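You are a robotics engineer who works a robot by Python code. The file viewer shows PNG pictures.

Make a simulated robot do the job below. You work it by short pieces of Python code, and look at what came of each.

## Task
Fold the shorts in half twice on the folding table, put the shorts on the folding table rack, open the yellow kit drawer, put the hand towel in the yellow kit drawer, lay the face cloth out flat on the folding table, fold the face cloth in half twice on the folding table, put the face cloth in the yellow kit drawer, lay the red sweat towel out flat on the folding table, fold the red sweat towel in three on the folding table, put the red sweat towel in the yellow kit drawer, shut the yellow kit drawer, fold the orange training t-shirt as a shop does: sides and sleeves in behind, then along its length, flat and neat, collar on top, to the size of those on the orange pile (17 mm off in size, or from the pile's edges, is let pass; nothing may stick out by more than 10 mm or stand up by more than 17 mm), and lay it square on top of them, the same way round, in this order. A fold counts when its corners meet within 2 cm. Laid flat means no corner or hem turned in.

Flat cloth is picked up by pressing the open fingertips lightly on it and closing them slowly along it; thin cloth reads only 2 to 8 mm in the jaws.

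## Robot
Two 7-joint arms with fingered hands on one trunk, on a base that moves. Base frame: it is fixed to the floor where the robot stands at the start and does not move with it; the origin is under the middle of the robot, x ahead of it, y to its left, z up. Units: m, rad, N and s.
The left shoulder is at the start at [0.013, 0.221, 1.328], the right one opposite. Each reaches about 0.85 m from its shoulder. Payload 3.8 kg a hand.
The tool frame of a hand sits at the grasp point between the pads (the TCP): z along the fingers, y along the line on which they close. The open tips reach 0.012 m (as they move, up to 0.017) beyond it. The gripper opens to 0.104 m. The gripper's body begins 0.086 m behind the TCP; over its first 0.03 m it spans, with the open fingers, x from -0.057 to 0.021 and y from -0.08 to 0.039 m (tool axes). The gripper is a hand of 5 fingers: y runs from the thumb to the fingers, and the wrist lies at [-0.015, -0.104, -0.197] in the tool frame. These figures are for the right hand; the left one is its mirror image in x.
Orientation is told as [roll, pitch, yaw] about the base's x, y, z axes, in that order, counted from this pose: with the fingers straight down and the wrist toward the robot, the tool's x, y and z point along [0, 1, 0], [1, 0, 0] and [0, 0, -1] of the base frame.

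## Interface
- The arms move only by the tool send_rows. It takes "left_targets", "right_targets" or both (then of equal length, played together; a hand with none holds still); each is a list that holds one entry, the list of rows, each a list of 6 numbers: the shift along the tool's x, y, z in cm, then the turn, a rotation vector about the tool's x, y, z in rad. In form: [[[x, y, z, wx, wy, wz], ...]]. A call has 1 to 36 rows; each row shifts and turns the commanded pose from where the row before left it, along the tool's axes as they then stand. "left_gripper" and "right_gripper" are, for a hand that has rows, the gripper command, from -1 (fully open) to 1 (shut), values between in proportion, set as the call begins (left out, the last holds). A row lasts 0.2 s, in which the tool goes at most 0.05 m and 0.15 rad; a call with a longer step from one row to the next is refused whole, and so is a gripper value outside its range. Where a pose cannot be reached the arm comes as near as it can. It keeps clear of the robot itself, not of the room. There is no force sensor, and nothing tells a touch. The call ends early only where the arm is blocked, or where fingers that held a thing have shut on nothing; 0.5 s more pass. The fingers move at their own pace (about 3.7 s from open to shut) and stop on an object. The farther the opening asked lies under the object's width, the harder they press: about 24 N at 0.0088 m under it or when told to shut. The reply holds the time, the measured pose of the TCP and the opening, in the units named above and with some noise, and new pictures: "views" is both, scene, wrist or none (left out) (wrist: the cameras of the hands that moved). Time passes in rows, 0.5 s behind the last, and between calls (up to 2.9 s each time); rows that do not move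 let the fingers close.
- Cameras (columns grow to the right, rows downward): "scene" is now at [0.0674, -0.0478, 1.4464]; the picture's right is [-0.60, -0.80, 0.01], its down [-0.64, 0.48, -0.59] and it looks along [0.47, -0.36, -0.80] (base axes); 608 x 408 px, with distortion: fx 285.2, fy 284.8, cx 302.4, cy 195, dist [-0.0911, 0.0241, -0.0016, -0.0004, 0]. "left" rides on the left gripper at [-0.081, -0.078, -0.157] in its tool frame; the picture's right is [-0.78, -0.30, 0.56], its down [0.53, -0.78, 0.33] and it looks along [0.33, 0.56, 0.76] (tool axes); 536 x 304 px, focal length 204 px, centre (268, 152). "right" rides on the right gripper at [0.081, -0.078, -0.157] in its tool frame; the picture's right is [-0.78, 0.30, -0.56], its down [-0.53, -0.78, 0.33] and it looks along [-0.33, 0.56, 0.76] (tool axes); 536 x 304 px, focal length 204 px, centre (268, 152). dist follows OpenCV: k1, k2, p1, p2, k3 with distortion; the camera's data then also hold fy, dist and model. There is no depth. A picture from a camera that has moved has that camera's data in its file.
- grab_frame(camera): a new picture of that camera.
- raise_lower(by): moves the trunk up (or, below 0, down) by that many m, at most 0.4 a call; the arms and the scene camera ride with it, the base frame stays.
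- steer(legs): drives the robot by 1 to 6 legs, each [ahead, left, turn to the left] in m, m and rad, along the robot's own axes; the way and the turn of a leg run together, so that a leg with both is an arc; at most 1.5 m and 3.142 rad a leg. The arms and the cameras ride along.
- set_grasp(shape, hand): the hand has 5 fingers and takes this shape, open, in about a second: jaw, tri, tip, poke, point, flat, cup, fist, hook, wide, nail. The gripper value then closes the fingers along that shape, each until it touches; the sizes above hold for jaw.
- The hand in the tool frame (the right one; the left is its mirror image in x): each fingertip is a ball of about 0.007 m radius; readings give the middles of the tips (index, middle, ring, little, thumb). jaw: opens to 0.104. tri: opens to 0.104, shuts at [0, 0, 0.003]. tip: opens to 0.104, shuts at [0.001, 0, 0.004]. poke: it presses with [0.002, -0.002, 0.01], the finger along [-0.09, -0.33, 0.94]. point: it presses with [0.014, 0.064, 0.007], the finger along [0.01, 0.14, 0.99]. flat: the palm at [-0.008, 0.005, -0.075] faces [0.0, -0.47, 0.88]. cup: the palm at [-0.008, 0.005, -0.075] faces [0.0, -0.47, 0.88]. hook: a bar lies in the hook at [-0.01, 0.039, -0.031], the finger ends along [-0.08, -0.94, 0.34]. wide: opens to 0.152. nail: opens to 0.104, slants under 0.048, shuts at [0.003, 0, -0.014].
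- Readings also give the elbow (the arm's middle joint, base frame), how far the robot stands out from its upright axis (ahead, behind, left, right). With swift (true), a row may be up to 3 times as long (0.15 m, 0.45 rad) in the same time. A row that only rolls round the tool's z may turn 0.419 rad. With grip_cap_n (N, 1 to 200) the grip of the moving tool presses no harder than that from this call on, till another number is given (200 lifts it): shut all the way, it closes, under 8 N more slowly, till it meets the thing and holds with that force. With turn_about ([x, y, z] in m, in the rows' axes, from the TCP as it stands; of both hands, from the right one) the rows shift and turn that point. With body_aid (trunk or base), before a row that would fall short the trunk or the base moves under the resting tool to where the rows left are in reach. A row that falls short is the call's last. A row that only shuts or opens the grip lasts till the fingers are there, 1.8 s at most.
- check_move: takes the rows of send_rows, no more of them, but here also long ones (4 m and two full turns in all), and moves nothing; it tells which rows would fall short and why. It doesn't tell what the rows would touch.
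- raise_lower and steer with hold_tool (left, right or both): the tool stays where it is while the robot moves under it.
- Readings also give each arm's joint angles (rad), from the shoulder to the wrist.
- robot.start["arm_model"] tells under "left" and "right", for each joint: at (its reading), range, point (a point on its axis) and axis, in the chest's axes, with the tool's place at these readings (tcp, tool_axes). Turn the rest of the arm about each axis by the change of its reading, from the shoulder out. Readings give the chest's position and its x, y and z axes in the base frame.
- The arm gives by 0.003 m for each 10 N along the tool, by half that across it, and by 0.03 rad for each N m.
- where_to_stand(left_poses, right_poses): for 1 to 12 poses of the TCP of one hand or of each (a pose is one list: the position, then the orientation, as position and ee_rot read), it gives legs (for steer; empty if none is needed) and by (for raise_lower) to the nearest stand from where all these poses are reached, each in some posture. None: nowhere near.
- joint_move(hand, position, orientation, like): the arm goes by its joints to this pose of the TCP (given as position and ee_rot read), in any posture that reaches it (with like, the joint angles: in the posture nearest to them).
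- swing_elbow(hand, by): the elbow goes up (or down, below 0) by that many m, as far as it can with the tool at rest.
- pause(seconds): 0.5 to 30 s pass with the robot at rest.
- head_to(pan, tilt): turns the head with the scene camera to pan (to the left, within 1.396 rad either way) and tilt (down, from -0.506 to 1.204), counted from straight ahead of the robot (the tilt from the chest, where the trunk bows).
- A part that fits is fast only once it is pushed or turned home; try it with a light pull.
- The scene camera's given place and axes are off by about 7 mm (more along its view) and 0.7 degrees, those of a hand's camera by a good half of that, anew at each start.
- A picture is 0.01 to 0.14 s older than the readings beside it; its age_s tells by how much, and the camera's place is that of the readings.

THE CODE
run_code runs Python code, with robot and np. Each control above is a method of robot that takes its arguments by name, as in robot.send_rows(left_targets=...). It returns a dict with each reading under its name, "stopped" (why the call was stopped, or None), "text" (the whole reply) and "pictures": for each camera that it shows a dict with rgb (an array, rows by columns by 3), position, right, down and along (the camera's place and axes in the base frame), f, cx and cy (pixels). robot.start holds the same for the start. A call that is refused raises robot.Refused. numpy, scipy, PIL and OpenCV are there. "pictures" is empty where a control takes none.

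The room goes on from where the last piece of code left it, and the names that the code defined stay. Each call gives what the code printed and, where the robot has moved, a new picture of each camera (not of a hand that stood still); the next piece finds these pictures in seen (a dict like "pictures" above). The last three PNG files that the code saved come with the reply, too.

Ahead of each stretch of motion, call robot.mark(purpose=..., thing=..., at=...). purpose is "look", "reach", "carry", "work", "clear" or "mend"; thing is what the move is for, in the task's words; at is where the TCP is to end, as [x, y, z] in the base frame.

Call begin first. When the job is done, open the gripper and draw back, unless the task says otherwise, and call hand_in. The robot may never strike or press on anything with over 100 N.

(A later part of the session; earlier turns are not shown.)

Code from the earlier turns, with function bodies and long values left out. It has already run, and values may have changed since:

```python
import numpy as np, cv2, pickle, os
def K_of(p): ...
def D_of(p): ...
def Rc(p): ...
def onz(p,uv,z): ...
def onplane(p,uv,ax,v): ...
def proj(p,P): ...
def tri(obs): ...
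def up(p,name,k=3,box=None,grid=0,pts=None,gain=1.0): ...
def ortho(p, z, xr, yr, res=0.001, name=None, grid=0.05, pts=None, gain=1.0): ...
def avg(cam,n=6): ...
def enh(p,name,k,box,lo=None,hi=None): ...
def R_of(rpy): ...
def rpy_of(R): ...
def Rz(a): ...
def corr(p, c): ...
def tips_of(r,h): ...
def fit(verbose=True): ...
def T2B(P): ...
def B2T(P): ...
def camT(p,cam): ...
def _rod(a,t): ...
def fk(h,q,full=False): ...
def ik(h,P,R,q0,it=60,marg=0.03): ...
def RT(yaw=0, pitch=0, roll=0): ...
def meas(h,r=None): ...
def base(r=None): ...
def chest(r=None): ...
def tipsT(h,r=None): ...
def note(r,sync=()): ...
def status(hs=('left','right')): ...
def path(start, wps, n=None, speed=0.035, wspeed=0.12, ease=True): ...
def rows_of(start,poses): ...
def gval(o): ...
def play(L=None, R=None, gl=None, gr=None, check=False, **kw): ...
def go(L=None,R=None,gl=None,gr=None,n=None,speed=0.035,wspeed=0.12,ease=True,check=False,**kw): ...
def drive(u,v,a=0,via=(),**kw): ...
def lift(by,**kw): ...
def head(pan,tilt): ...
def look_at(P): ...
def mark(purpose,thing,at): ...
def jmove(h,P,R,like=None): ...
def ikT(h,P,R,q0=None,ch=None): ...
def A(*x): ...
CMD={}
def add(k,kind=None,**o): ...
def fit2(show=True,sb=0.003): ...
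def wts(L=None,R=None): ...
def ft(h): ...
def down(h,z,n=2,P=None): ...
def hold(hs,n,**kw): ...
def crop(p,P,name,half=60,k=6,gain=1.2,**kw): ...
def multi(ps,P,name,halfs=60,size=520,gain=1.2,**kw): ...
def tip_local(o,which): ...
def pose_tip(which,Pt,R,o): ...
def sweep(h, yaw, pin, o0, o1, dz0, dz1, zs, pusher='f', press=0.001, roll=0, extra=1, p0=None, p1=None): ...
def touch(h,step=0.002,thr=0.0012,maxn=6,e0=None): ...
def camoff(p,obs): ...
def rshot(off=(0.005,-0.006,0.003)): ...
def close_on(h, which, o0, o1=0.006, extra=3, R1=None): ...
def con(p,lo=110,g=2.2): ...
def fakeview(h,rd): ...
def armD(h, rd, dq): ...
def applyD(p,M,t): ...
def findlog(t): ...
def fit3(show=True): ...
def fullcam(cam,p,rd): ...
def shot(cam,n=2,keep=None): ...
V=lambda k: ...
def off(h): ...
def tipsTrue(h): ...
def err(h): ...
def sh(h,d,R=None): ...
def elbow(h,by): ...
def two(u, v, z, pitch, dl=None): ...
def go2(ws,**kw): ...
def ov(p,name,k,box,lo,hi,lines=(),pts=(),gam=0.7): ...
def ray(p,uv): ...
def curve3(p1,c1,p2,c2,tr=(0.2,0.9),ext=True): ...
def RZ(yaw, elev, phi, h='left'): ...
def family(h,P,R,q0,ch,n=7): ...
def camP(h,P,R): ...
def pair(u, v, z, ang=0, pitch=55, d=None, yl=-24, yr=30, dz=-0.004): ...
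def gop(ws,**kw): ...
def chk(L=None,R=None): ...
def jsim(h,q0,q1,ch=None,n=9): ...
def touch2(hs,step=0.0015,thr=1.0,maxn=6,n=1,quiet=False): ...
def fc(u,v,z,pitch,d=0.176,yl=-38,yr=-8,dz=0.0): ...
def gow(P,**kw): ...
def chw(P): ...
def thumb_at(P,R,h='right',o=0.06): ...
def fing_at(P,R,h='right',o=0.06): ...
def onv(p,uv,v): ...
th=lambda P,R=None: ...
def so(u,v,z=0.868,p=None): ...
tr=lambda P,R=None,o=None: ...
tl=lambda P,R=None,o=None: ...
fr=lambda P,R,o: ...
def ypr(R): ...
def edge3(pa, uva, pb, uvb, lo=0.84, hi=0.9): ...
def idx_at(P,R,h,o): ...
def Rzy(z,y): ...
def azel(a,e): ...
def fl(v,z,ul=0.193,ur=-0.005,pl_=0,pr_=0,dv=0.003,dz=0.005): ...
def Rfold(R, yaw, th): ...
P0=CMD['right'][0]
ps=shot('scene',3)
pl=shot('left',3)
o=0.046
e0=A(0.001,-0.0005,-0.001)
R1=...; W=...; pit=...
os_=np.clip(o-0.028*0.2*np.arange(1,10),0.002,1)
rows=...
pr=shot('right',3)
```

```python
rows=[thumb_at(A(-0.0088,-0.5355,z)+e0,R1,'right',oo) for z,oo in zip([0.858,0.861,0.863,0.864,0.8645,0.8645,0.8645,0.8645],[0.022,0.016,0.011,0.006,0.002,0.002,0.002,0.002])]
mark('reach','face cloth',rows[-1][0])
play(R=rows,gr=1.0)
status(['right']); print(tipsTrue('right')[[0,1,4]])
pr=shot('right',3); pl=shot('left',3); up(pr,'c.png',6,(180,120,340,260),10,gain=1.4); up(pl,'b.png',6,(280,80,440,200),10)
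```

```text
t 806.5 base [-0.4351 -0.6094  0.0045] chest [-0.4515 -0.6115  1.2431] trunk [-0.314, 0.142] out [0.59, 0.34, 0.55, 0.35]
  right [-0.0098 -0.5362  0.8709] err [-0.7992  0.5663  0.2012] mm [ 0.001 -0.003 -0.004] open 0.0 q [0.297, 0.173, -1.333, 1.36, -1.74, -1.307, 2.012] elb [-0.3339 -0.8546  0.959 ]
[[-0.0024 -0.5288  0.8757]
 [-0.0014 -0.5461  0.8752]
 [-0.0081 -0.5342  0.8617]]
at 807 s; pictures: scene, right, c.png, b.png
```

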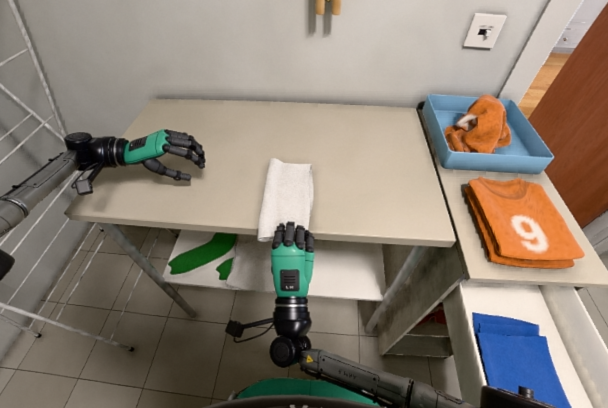

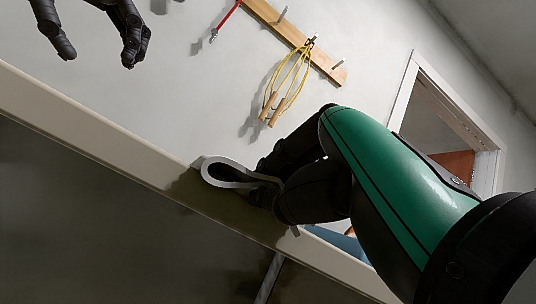

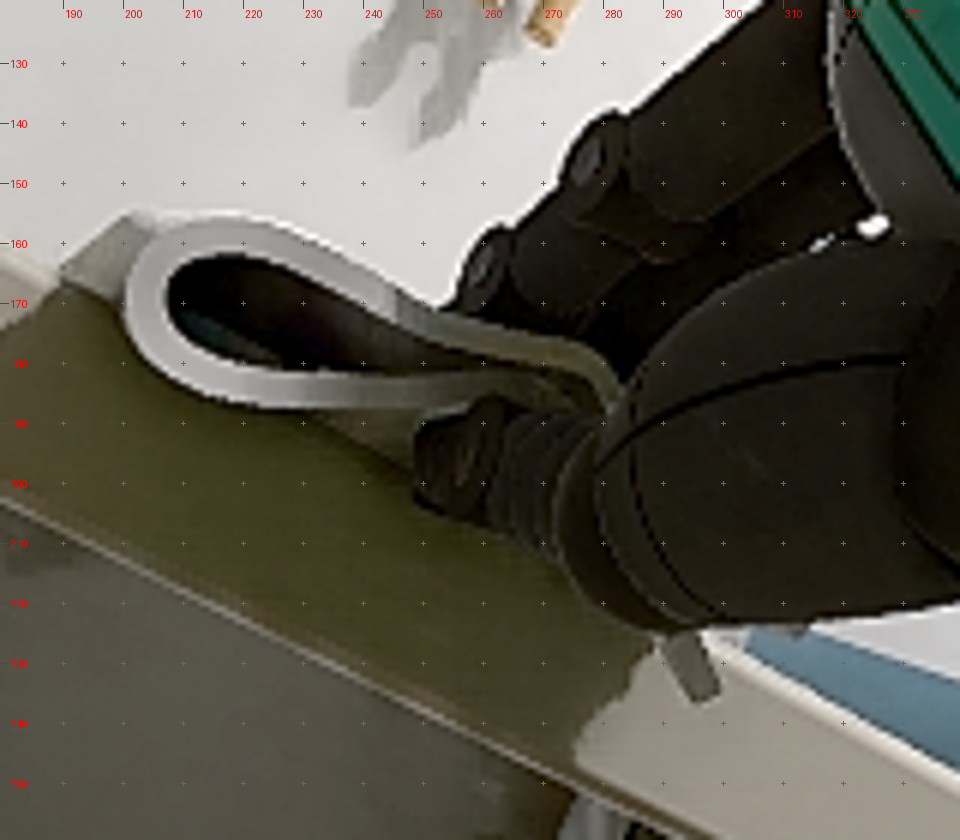

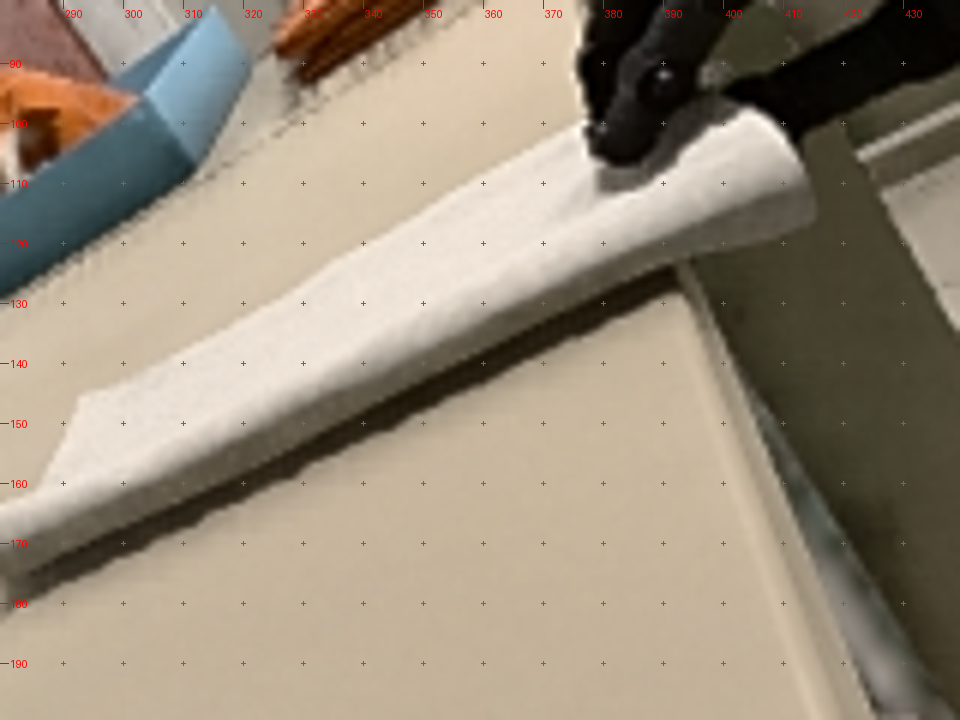

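```python
RF=lambda th: Rfold(R1,3,th)
W=[(A(-0.022,-0.537,0.895),RF(15)),(A(-0.033,-0.538,0.928),RF(36)),(A(-0.024,-0.5375,0.957),RF(56)),(A(0.02,-0.535,0.964),RF(72)),(A(0.065,-0.533,0.95),RF(84))]
if chk(R=W+[(A(0.13,-0.53,0.893),RF(95))]):
    mark('work','face cloth',W[-1][0])
    go(R=W,speed=0.015)
    status(['right'])
    ps=shot('scene',3); pl=shot('left',3); pr=shot('right',3)
    up(pl,'b.png',6,(280,50,440,200),10); up(pr,'c.png',4,(100,80,360,304),10,gain=1.2); up(ps,'a.png',8,(240,140,350,250),10)
```

```text
every row is in reach
t 810.7 base [-0.4351 -0.6094  0.0045] chest [-0.451  -0.6115  1.2432] trunk [-0.314, 0.142] out [0.59, 0.34, 0.55, 0.35]
  right [ 0.0648 -0.5331  0.9509] err [-0.1926 -0.0785  0.9   ] mm [ 0.001  0.001 -0.002] open 0.0 q [0.859, -0.028, -0.841, 1.452, 0.293, -1.679, 0.824] elb [-0.1879 -0.8015  1.0531]
at 811 s; pictures: scene, right, b.png, c.png, a.png
```

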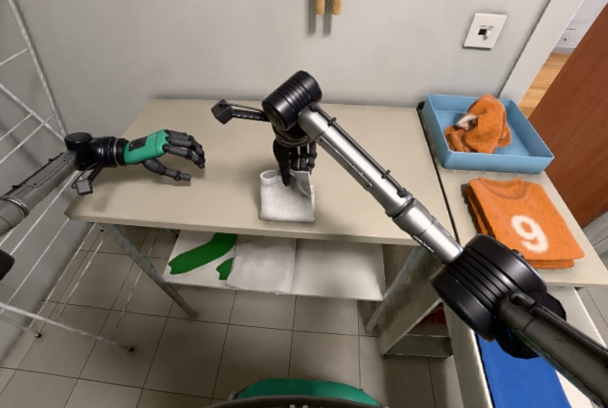

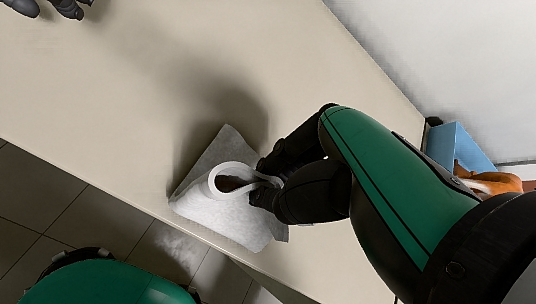

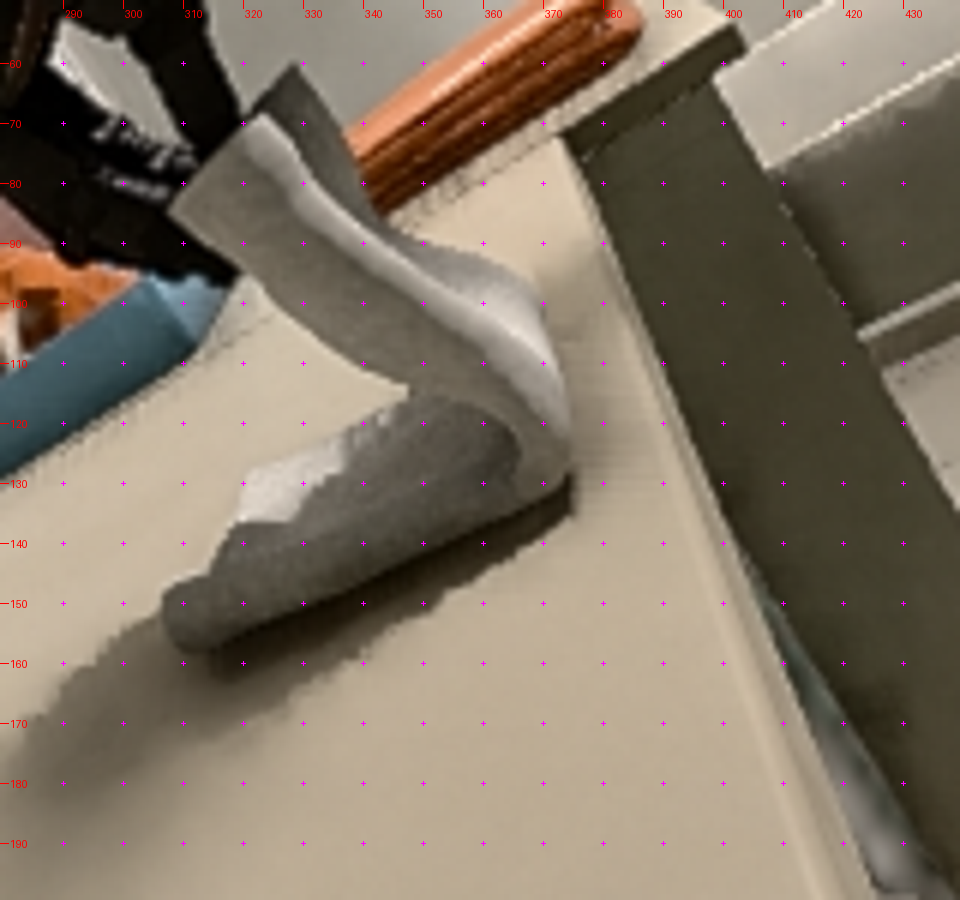

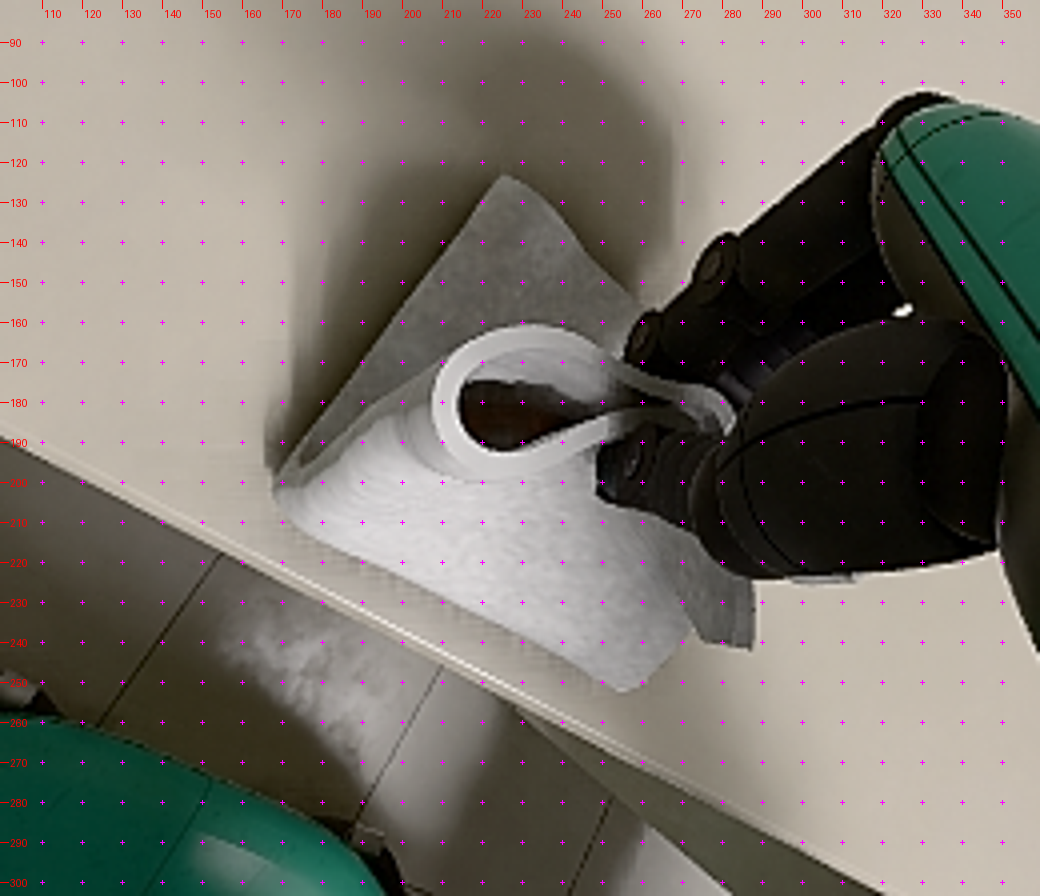

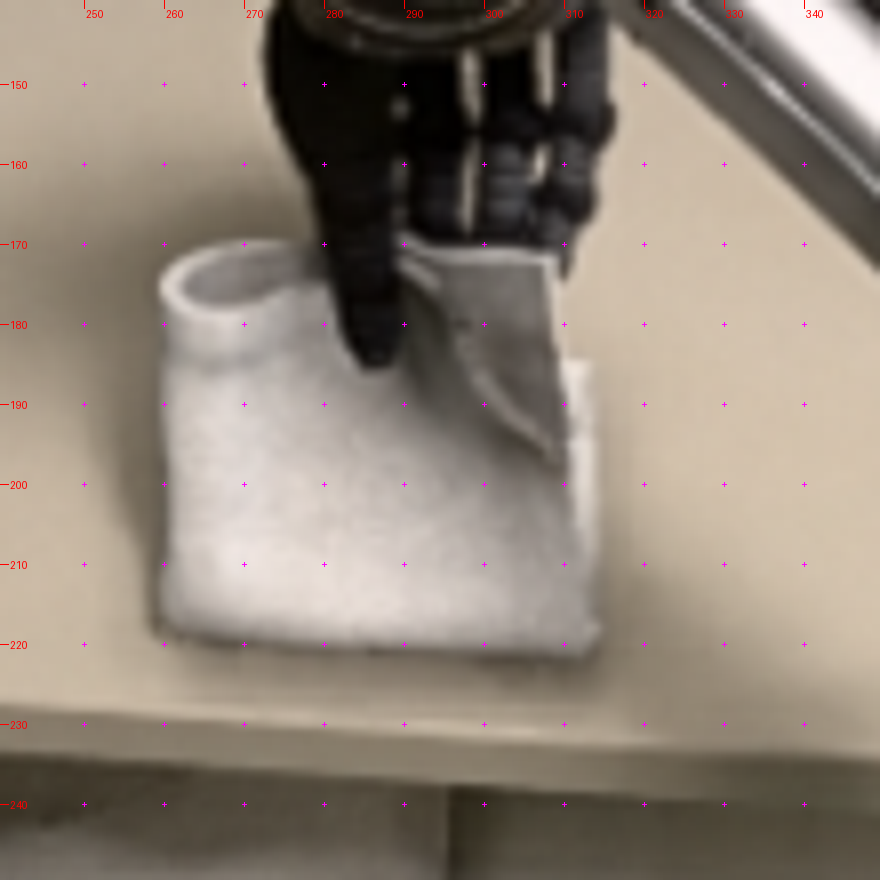

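```python
for nm,o_ in dict(fartube=[(pr,(225.5,123)),(pl,(307,153))],farhem=[(ps,(313.3,184.7)),(pl,(320,129))],kink=[(pr,(168,201)),(pl,(374.5,127)),(ps,(259,218))],
   foldhem=[(pr,(255,252)),(ps,(312,221.5))],outc=[(pr,(288,241.5)),(ps,(309.5,196)),(pl,(328.5,60))],inc=[(ps,(309,171.5)),(pr,(311,224))],uptube=[(ps,(259.5,175.5)),(pr,(207.5,180))]).items(): print(nm,tri(o_))
print(tipsTrue('right')[[0,1,4]].mean(0))
for th in(100,108,116,124): print(th); chk(R=[(A(0.10,-0.532,0.925),RF((84+th)/2)),(A(0.125,-0.53,0.888),RF(th))])
```

```text
fartube (array([ 0.1292, -0.4799,  0.8783]), [array([-0.2,  0.7]), array([-0.5,  0.1])])
farhem (array([ 0.1241, -0.5871,  0.873 ]), [array([0. , 0.2]), array([-0.2, -0.1])])
kink (array([ 0.0201, -0.4771,  0.8693]), [array([-1.4, -0.4]), array([-1. , -0.2]), array([0.5, 0.5])])
foldhem (array([ 0.0168, -0.5922,  0.8781]), [array([-1.5,  0.3]), array([ 0.6, -0.5])])
outc (array([ 0.032 , -0.579 ,  0.9642]), [array([ 3.6, 10.3]), array([-2.4, -7.9]), array([6.7, 4.1])])
inc (array([ 0.0591, -0.5789,  0.9786]), [array([-0.9,  1.2]), array([ 3.4, -0.9])])
uptube (array([ 0.0428, -0.4863,  0.9801]), [array([-0.2,  0.1]), array([0.6, 0. ])])
[ 0.0658 -0.5353  0.9489]
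100
every row is in reach
108
right hand would fall short: row 2 (row 2: the arm is stretched; short by 0.015 m and 0.07 rad; the last pose is in reach with the trunk moved by -0.2 m; with body_aid the robot looks for a place from which the rows are in reach)
116
right hand would fall short: row 2 (row 2: the arm is stretched; short by 0.028 m and 0.175 rad; the last pose is in reach with the trunk moved by -0.15 m; with body_aid the robot looks for a place from which the rows are in reach)
124
right hand would fall short: row 2 (row 2: joint 2 at its end (1 is at the shoulder); short by 0.036 m and 0.279 rad; the last pose is in reach with the trunk moved by -0.25 m; with body_aid the robot looks for a place from which the rows are in reach)
at 811 s; pictures: scene
```

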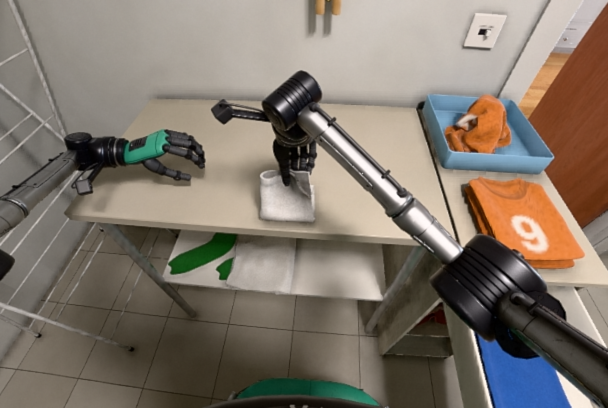

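```python
for th in(114,110,106,102):
    W=[(A(0.092,-0.5315,0.922),RF((84+th)/2+4)),(A(0.104,-0.531,0.889),RF(th))]
    if chk(R=W+[(A(0.112,-0.531,0.889),RF(th))]): break
print(th)
mark('work','face cloth',W[-1][0])
go(R=W,speed=0.012)
status(['right']); print(tipsTrue('right'))
ps=shot('scene',3); pl=shot('left',3); pr=shot('right',3)
up(pl,'b.png',9,(280,80,400,180),10); up(pr,'c.png',5,(130,120,340,304),10,gain=1.2); up(ps,'a.png',10,(245,155,335,235),10)
```

```text
right hand would fall short: row 2, 3 (row 2: joint 2 at its end (1 is at the shoulder); short by 0.017 m and 0.087 rad; the last pose is in reach with the trunk moved by -0.1 m; with body_aid the robot looks for a place from which the rows are in reach)
right hand would fall short: row 2, 3 (row 2: the arm is stretched; short by 0.009 m and 0.035 rad; the last pose is in reach with the trunk moved by -0.05 m; with body_aid the robot looks for a place from which the rows are in reach)
right hand would fall short: row 3 (row 3: joint 2 at its end (1 is at the shoulder); short by 0.005 m and 0.0 rad; the last pose is in reach with the trunk moved by -0.15 m; with body_aid the robot looks for a place from which the rows are in reach)
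every row is in reach
102
t 813.3 base [-0.4351 -0.6094  0.0045] chest [-0.4511 -0.6115  1.2426] trunk [-0.314, 0.142] out [0.63, 0.34, 0.55, 0.35]
  right [ 0.1039 -0.5314  0.8901] err [-0.1382 -0.3805  1.1   ] mm [-0.001 -0.001 -0.006] open 0.0 q [1.176, -0.199, -0.979, 0.642, 0.724, -1.457, 0.67] elb [-0.1507 -0.7502  1.133 ]
[[ 0.1084 -0.5267  0.8866]
 [ 0.1077 -0.545   0.8877]
 [ 0.1084 -0.561   0.8926]
 [ 0.1168 -0.576   0.901 ]
 [ 0.098  -0.5327  0.8934]]
at 813 s; pictures: scene, right, b.png, c.png, a.png
```

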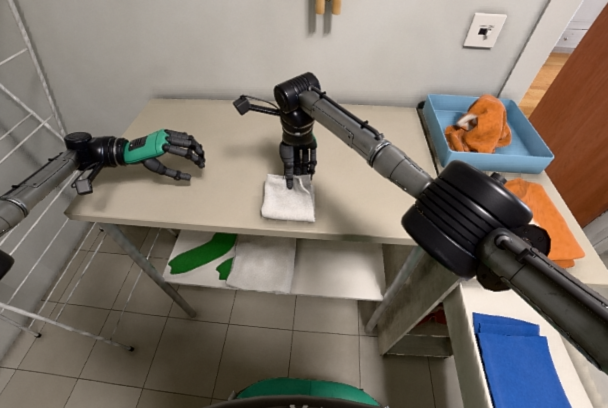

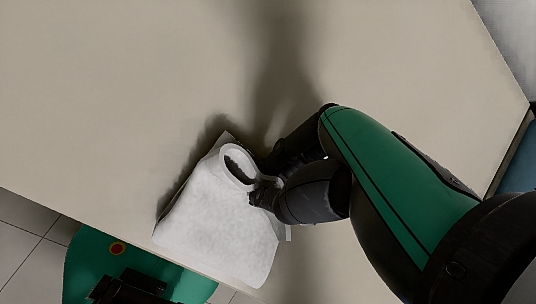

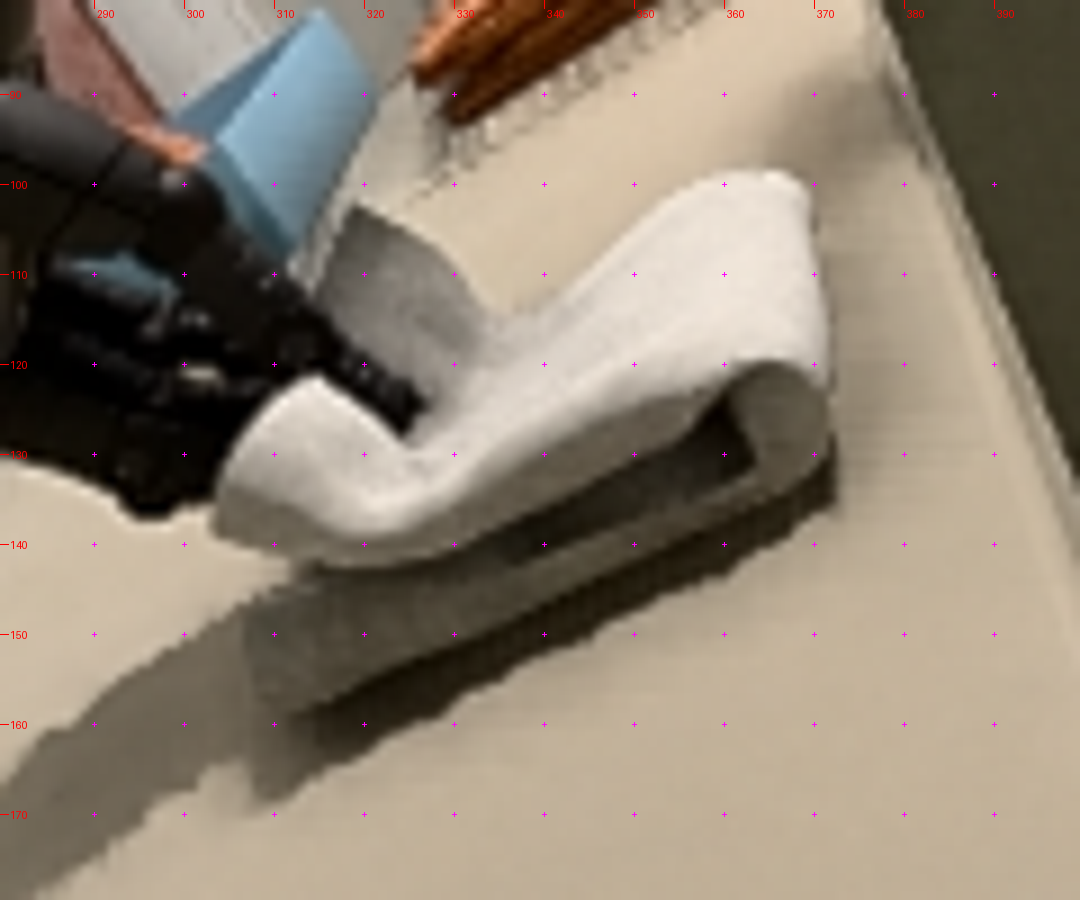

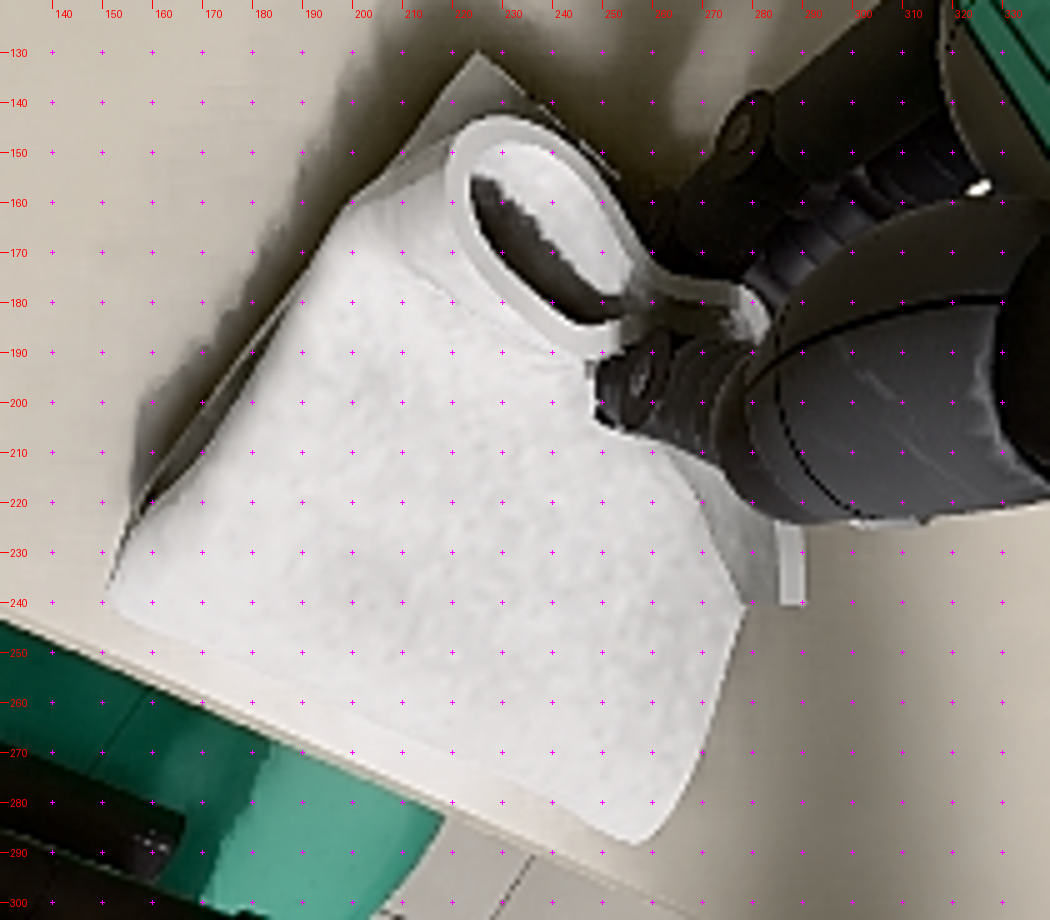

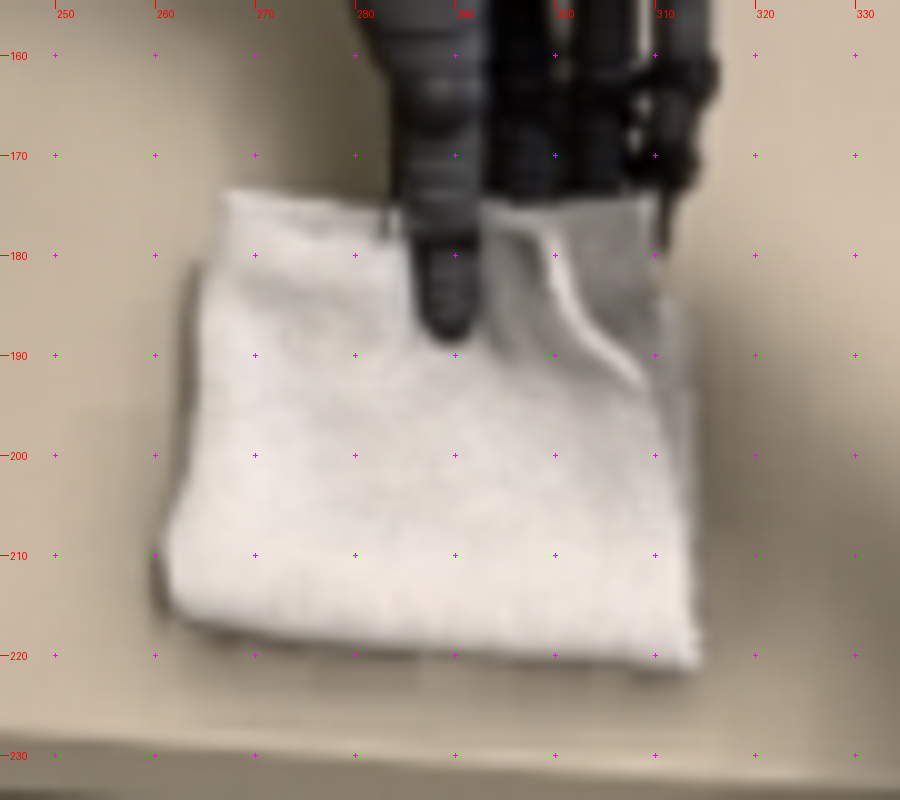

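```python
W0=[(A(0.108,-0.530,0.888),RF(102))]
W1=[(A(0.113,-0.530,0.896),RF(94)),(A(0.118,-0.530,0.906),RF(86)),(A(0.122,-0.532,0.935),RF(76))]
if chk(R=W0+W1):
    go(R=W0,n=2)
    mark('clear','face cloth',W1[-1][0])
    go(R=W1,n=11,ease=False,gr=gval(0.06))
    status(['right'])
    ps=shot('scene',3); pl=shot('left',3); pr=shot('right',3)
    up(pl,'b.png',9,(280,80,400,180),10); up(pr,'c.png',5,(110,120,320,304),10,gain=1.2); up(ps,'a.png',10,(245,155,335,235),10)
```

```text
every row is in reach
t 816.9 base [-0.4351 -0.6094  0.0045] chest [-0.4514 -0.6116  1.2436] trunk [-0.314, 0.142] out [0.63, 0.34, 0.55, 0.35]
  right [ 0.122  -0.5329  0.9358] err [-0.0292 -0.8748  0.8   ] mm [ 0.004  0.001 -0.004] open 0.0596 q [1.176, 0.12, -1.269, 1.297, 0.593, -1.34, 1.073] elb [-0.1424 -0.8386  1.122 ]
at 817 s; pictures: scene, right, b.png, c.png, a.png
```

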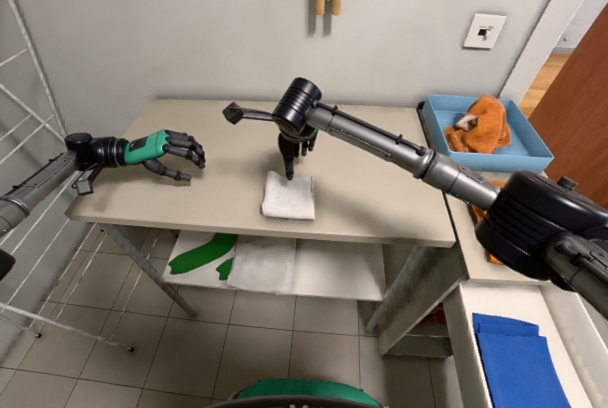

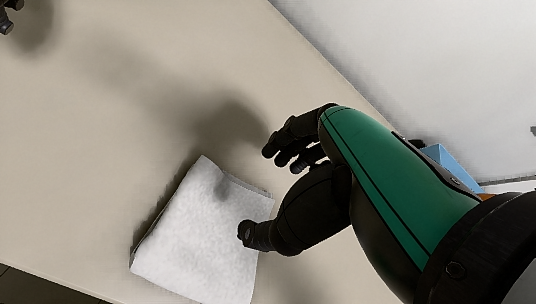

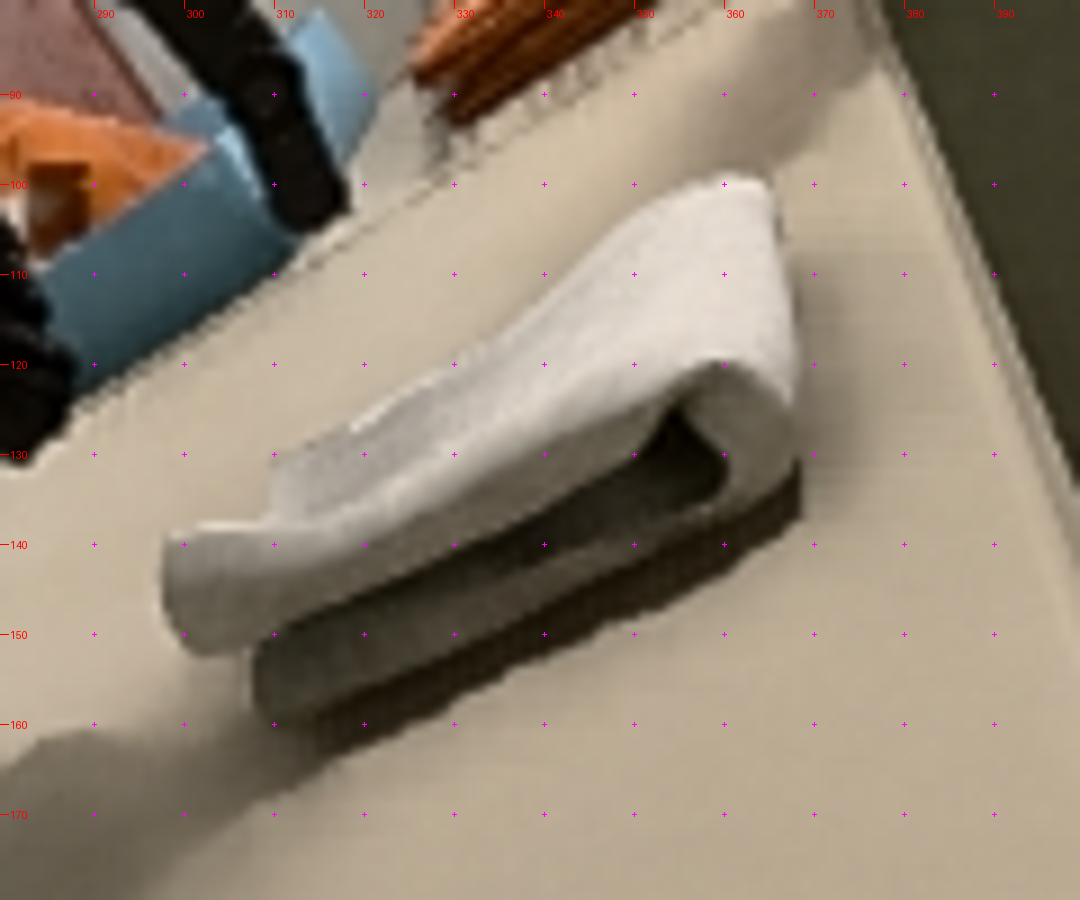

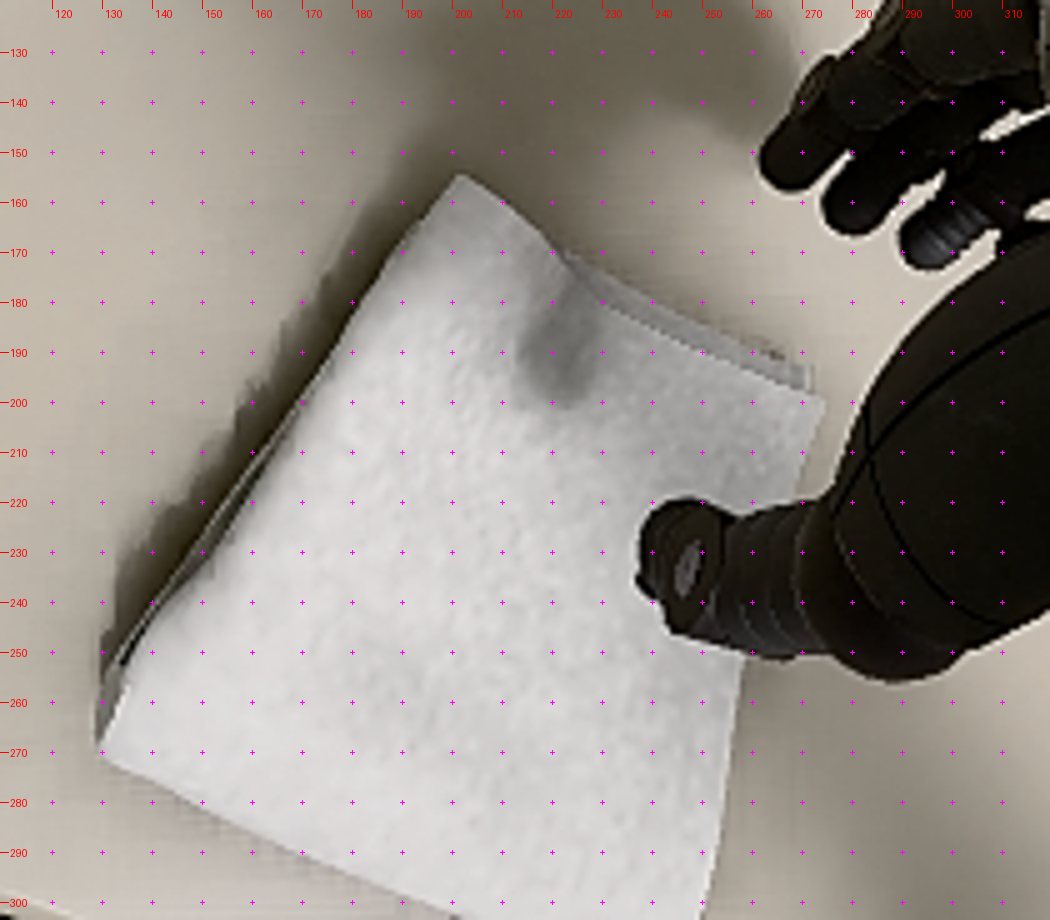

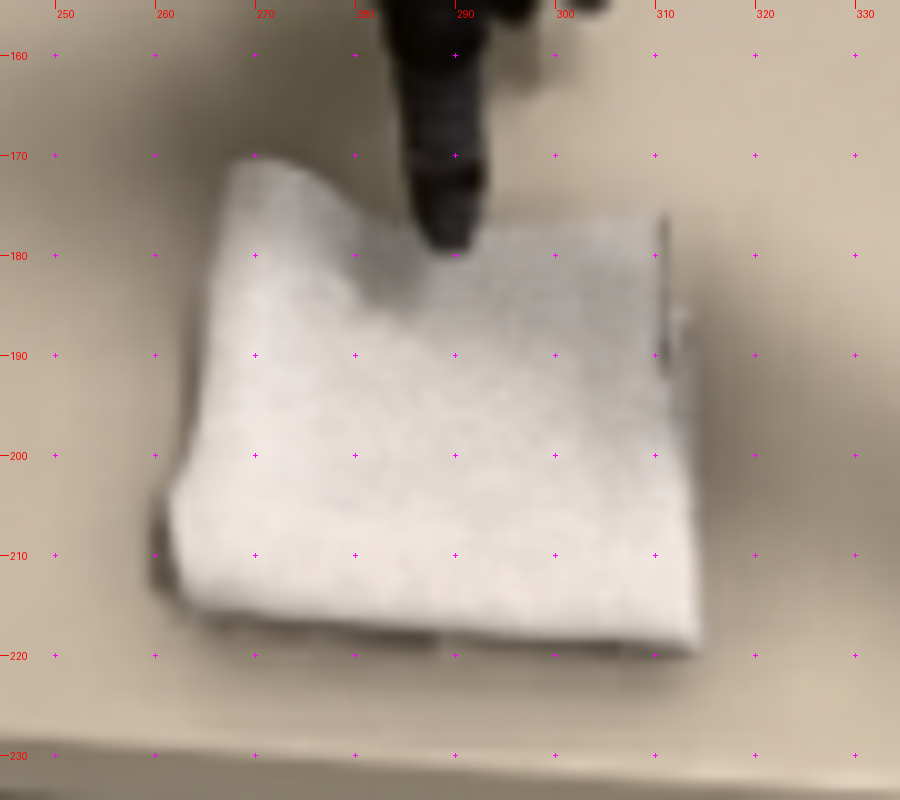

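```python
ps=shot('scene',6); pl=shot('left',6); pr=shot('right',6)
for nm,o_ in dict(top=[(pr,(274.5,200)),(ps,(310.3,176)),(pl,(309.7,130.5))],top2=[(pr,(274.5,200)),(pl,(309.7,130.5))],uptube=[(pr,(201.5,154)),(pl,(298,145))]).items(): print(nm,tri(o_))
for z in(0.866,0.870,0.874): print(z,'second',onz(pr,(272,193),z),'lowhem',onz(ps,(313.2,185.2),z))
print('tube ends',onv(pl,(298,145),-0.478),onv(pl,(307.8,154),-0.477))
up(pr,'c.png',14,(235,175,290,225),5,gain=1.0); up(ps,'a.png',20,(295,168,325,200),5)
```

```text
top (array([ 0.1421, -0.5786,  0.8839]), [array([0.1, 0.9]), array([-0.1,  0.2]), array([-0.6,  0.2])])
top2 (array([ 0.1419, -0.5784,  0.8839]), [array([-0.2,  1. ]), array([-0.5,  0.2])])
uptube (array([ 0.133 , -0.4773,  0.8996]), [array([-0.4,  1.6]), array([-0.9,  0.2])])
0.866 second [ 0.1568 -0.5801  0.866 ] lowhem [ 0.1301 -0.5868  0.866 ]
0.87 second [ 0.155  -0.5782  0.87  ] lowhem [ 0.1264 -0.587   0.87  ]
0.874 second [ 0.1532 -0.5762  0.874 ] lowhem [ 0.1228 -0.5871  0.874 ]
tube ends [ 0.1317 -0.478   0.899 ] [ 0.1266 -0.477   0.8771]
at 817 s; pictures: c.png, a.png
```

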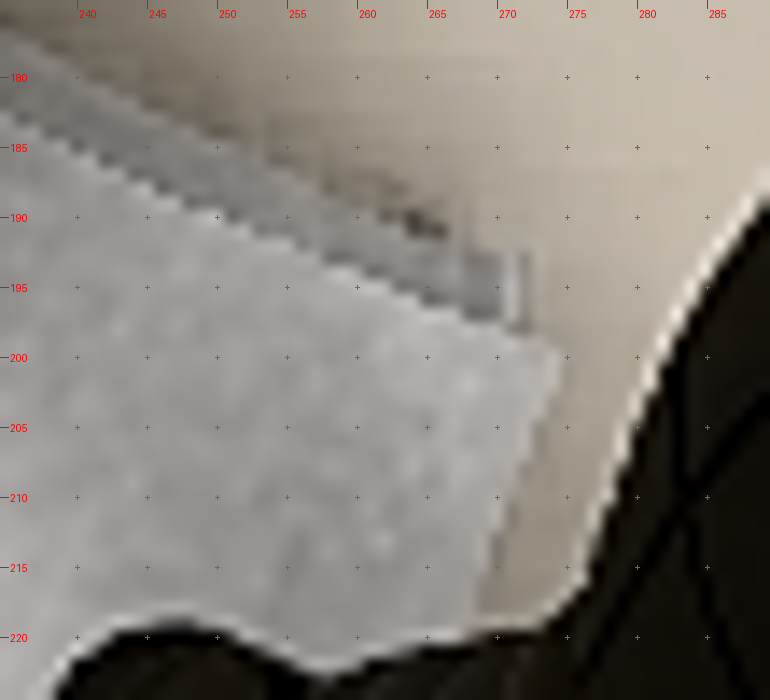

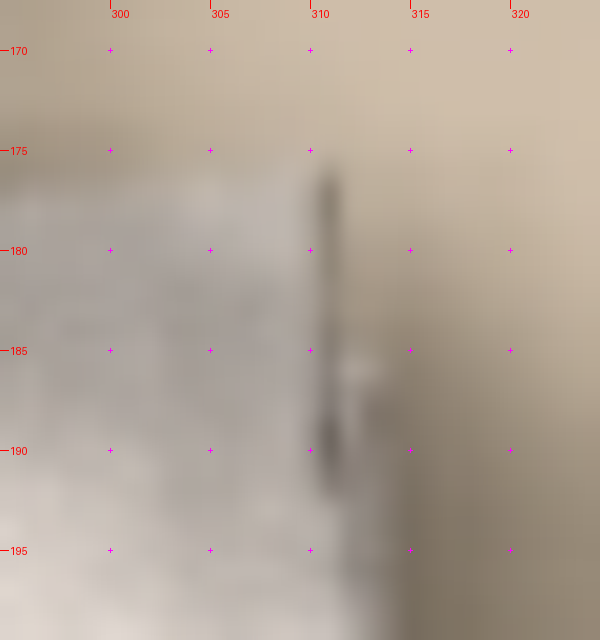

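```python
def ztool(y): return RT(y,2)
for y0 in(100,92,85):
  for ve in(-0.68,-0.74):
    W=[(A(0.10,-0.545,0.92),ztool(y0*0.6)),(A(0.095,-0.548,0.882),ztool(y0)),(A(0.085,(ve-0.548)/2,0.882),ztool(y0-90)),(A(0.03,ve,0.882),ztool(y0-180))]
    print(y0,ve); chk(R=W)
```

```text
100 -0.68
every row is in reach
100 -0.74
every row is in reach
92 -0.68
every row is in reach
92 -0.74
every row is in reach
85 -0.68
every row is in reach
85 -0.74
every row is in reach
at 817 s; pictures: scene
```

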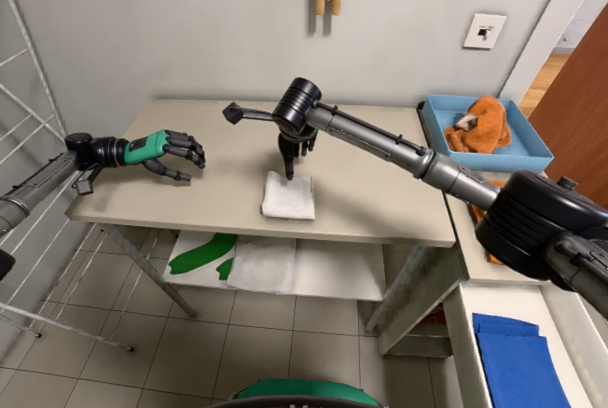

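```python
W=[(A(0.102,-0.545,0.925),ztool(55)),(A(0.096,-0.548,0.905),ztool(93)),(A(0.095,-0.548,0.886),ztool(95))]
mark('reach','face cloth',W[-1][0])
go(R=W,speed=0.02,wspeed=0.14,gr=gval(0.028))
touch2(['right'],0.0017,1.0,8)
print(tipsTrue('right'),err('right'))
ps=shot('scene',3); pl=shot('left',3)
up(pl,'b.png',9,(280,80,400,180),10); up(ps,'a.png',10,(245,155,335,235),10)
```

```text
[('r', np.float64(0.8843), np.float64(0.8))]
[('r', np.float64(0.8826), np.float64(1.4))]
[('r', np.float64(0.8809), np.float64(1.3))]
[('r', np.float64(0.8792), np.float64(2.0))]
[[ 0.0905 -0.5342  0.8799]
 [ 0.1071 -0.5324  0.8802]
 [ 0.1253 -0.5356  0.8839]
 [ 0.1403 -0.5325  0.8958]
 [ 0.0996 -0.5659  0.881 ]] [ 0.2 -0.3  2. ]
at 823 s; pictures: scene, right, b.png, a.png
```

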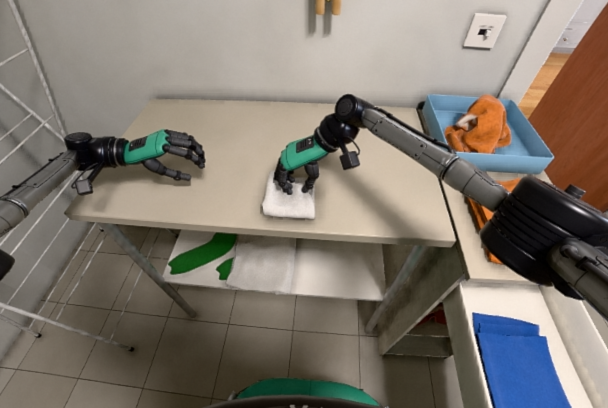

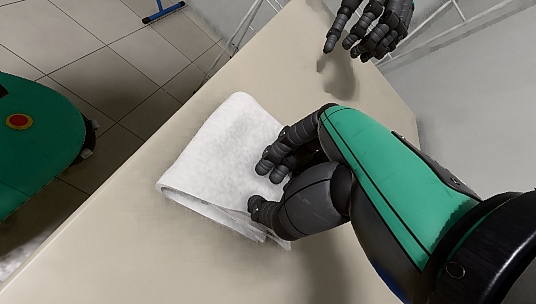

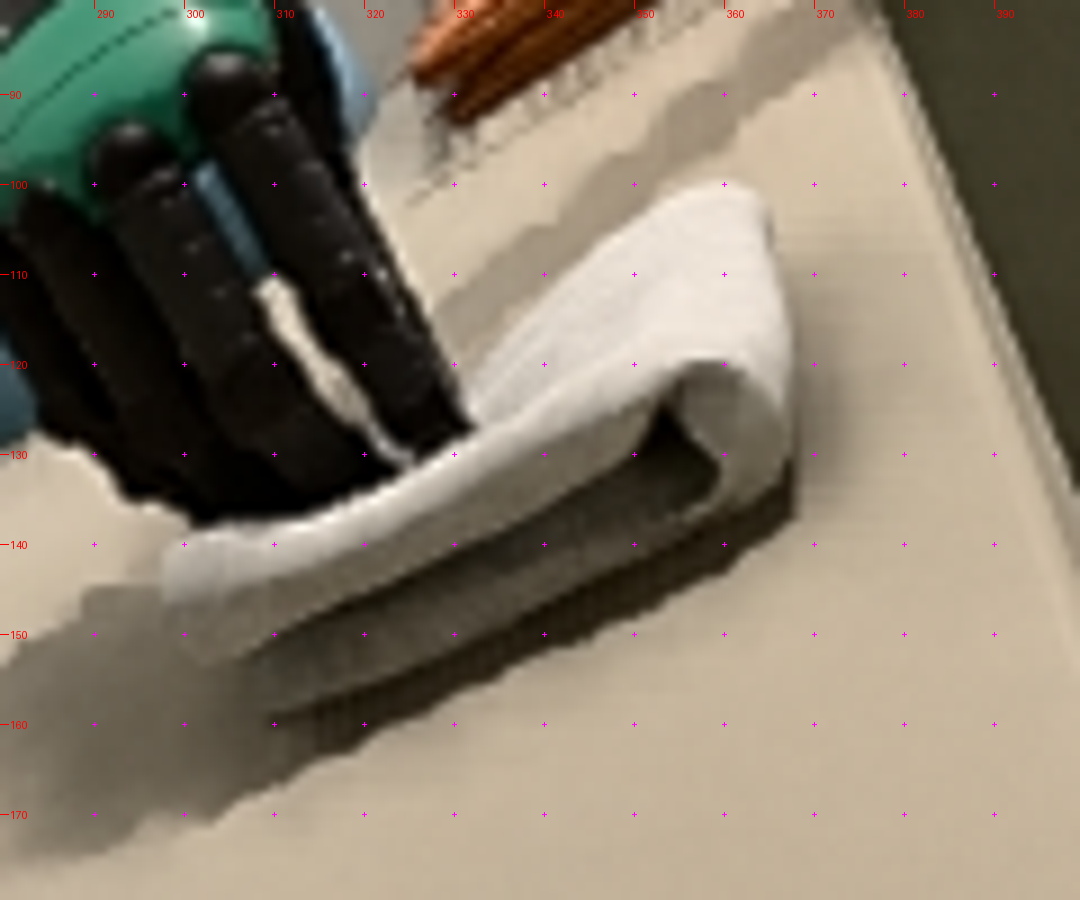

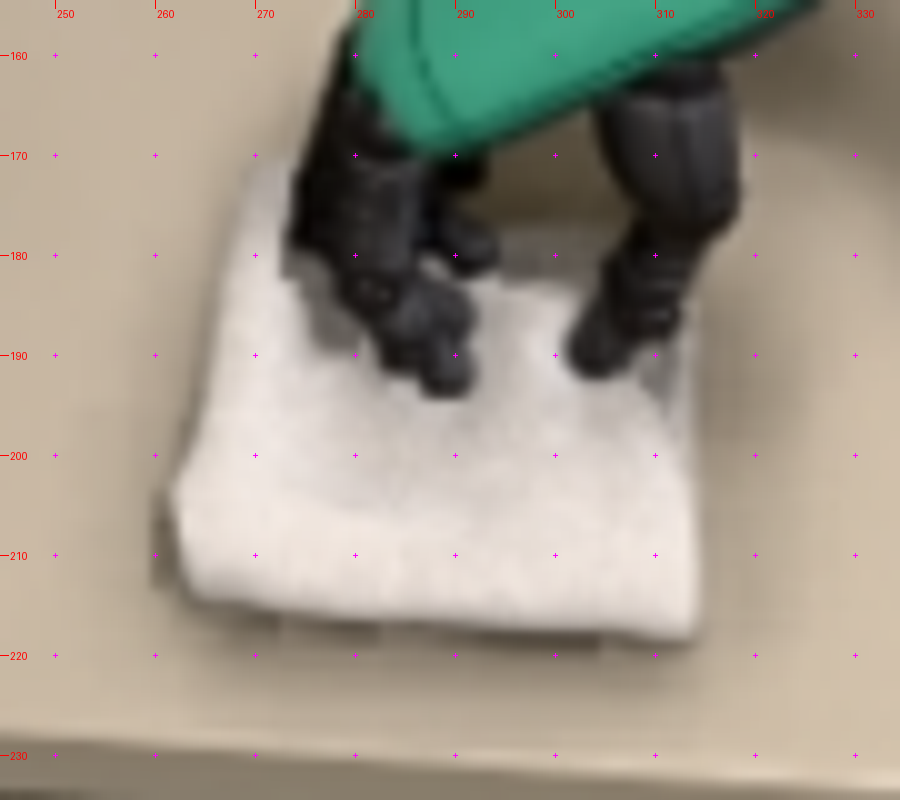

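```python
pr=shot('right',4); up(pr,'c.png',10,(200,190,310,270),5)
z=CMD['right'][0][2]-0.0003
W=[(A(0.095,-0.575,z),ztool(50)),(A(0.09,-0.615,z),ztool(5)),(A(0.07,-0.65,z),ztool(-40)),(A(0.03,-0.665,z),ztool(-84))]
if chk(R=W):
    mark('work','face cloth',W[-1][0])
    go(R=W,speed=0.02,wspeed=0.14)
    status(['right']); print(tipsTrue('right'))
    ps=shot('scene',3); pl=shot('left',3); pr=shot('right',3)
    up(pr,'b.png',10,(200,190,310,270),5); ortho(ps,0.868,(-0.06,0.14),(-0.78,-0.56),0.00025,'a.png',0.02)
```

```text
every row is in reach
t 829.0 base [-0.4351 -0.6094  0.0045] chest [-0.4515 -0.6114  1.243 ] trunk [-0.314, 0.142] out [0.59, 0.34, 0.55, 0.35]
  right [ 0.0308 -0.6656  0.8809] err [ 0.8232 -0.6343  2.    ] mm [-0.002 -0.007 -0.009] open 0.0206 q [1.281, 0.152, -1.621, 1.325, 0.946, -2.004, 2.648] elb [-0.1359 -0.847   1.1408]
[[ 0.0418 -0.683   0.8798]
 [ 0.0252 -0.6849  0.88  ]
 [ 0.0069 -0.6818  0.8836]
 [-0.0081 -0.685   0.8954]
 [ 0.0321 -0.6504  0.8807]]
at 829 s; pictures: scene, right, c.png, b.png, a.png
```

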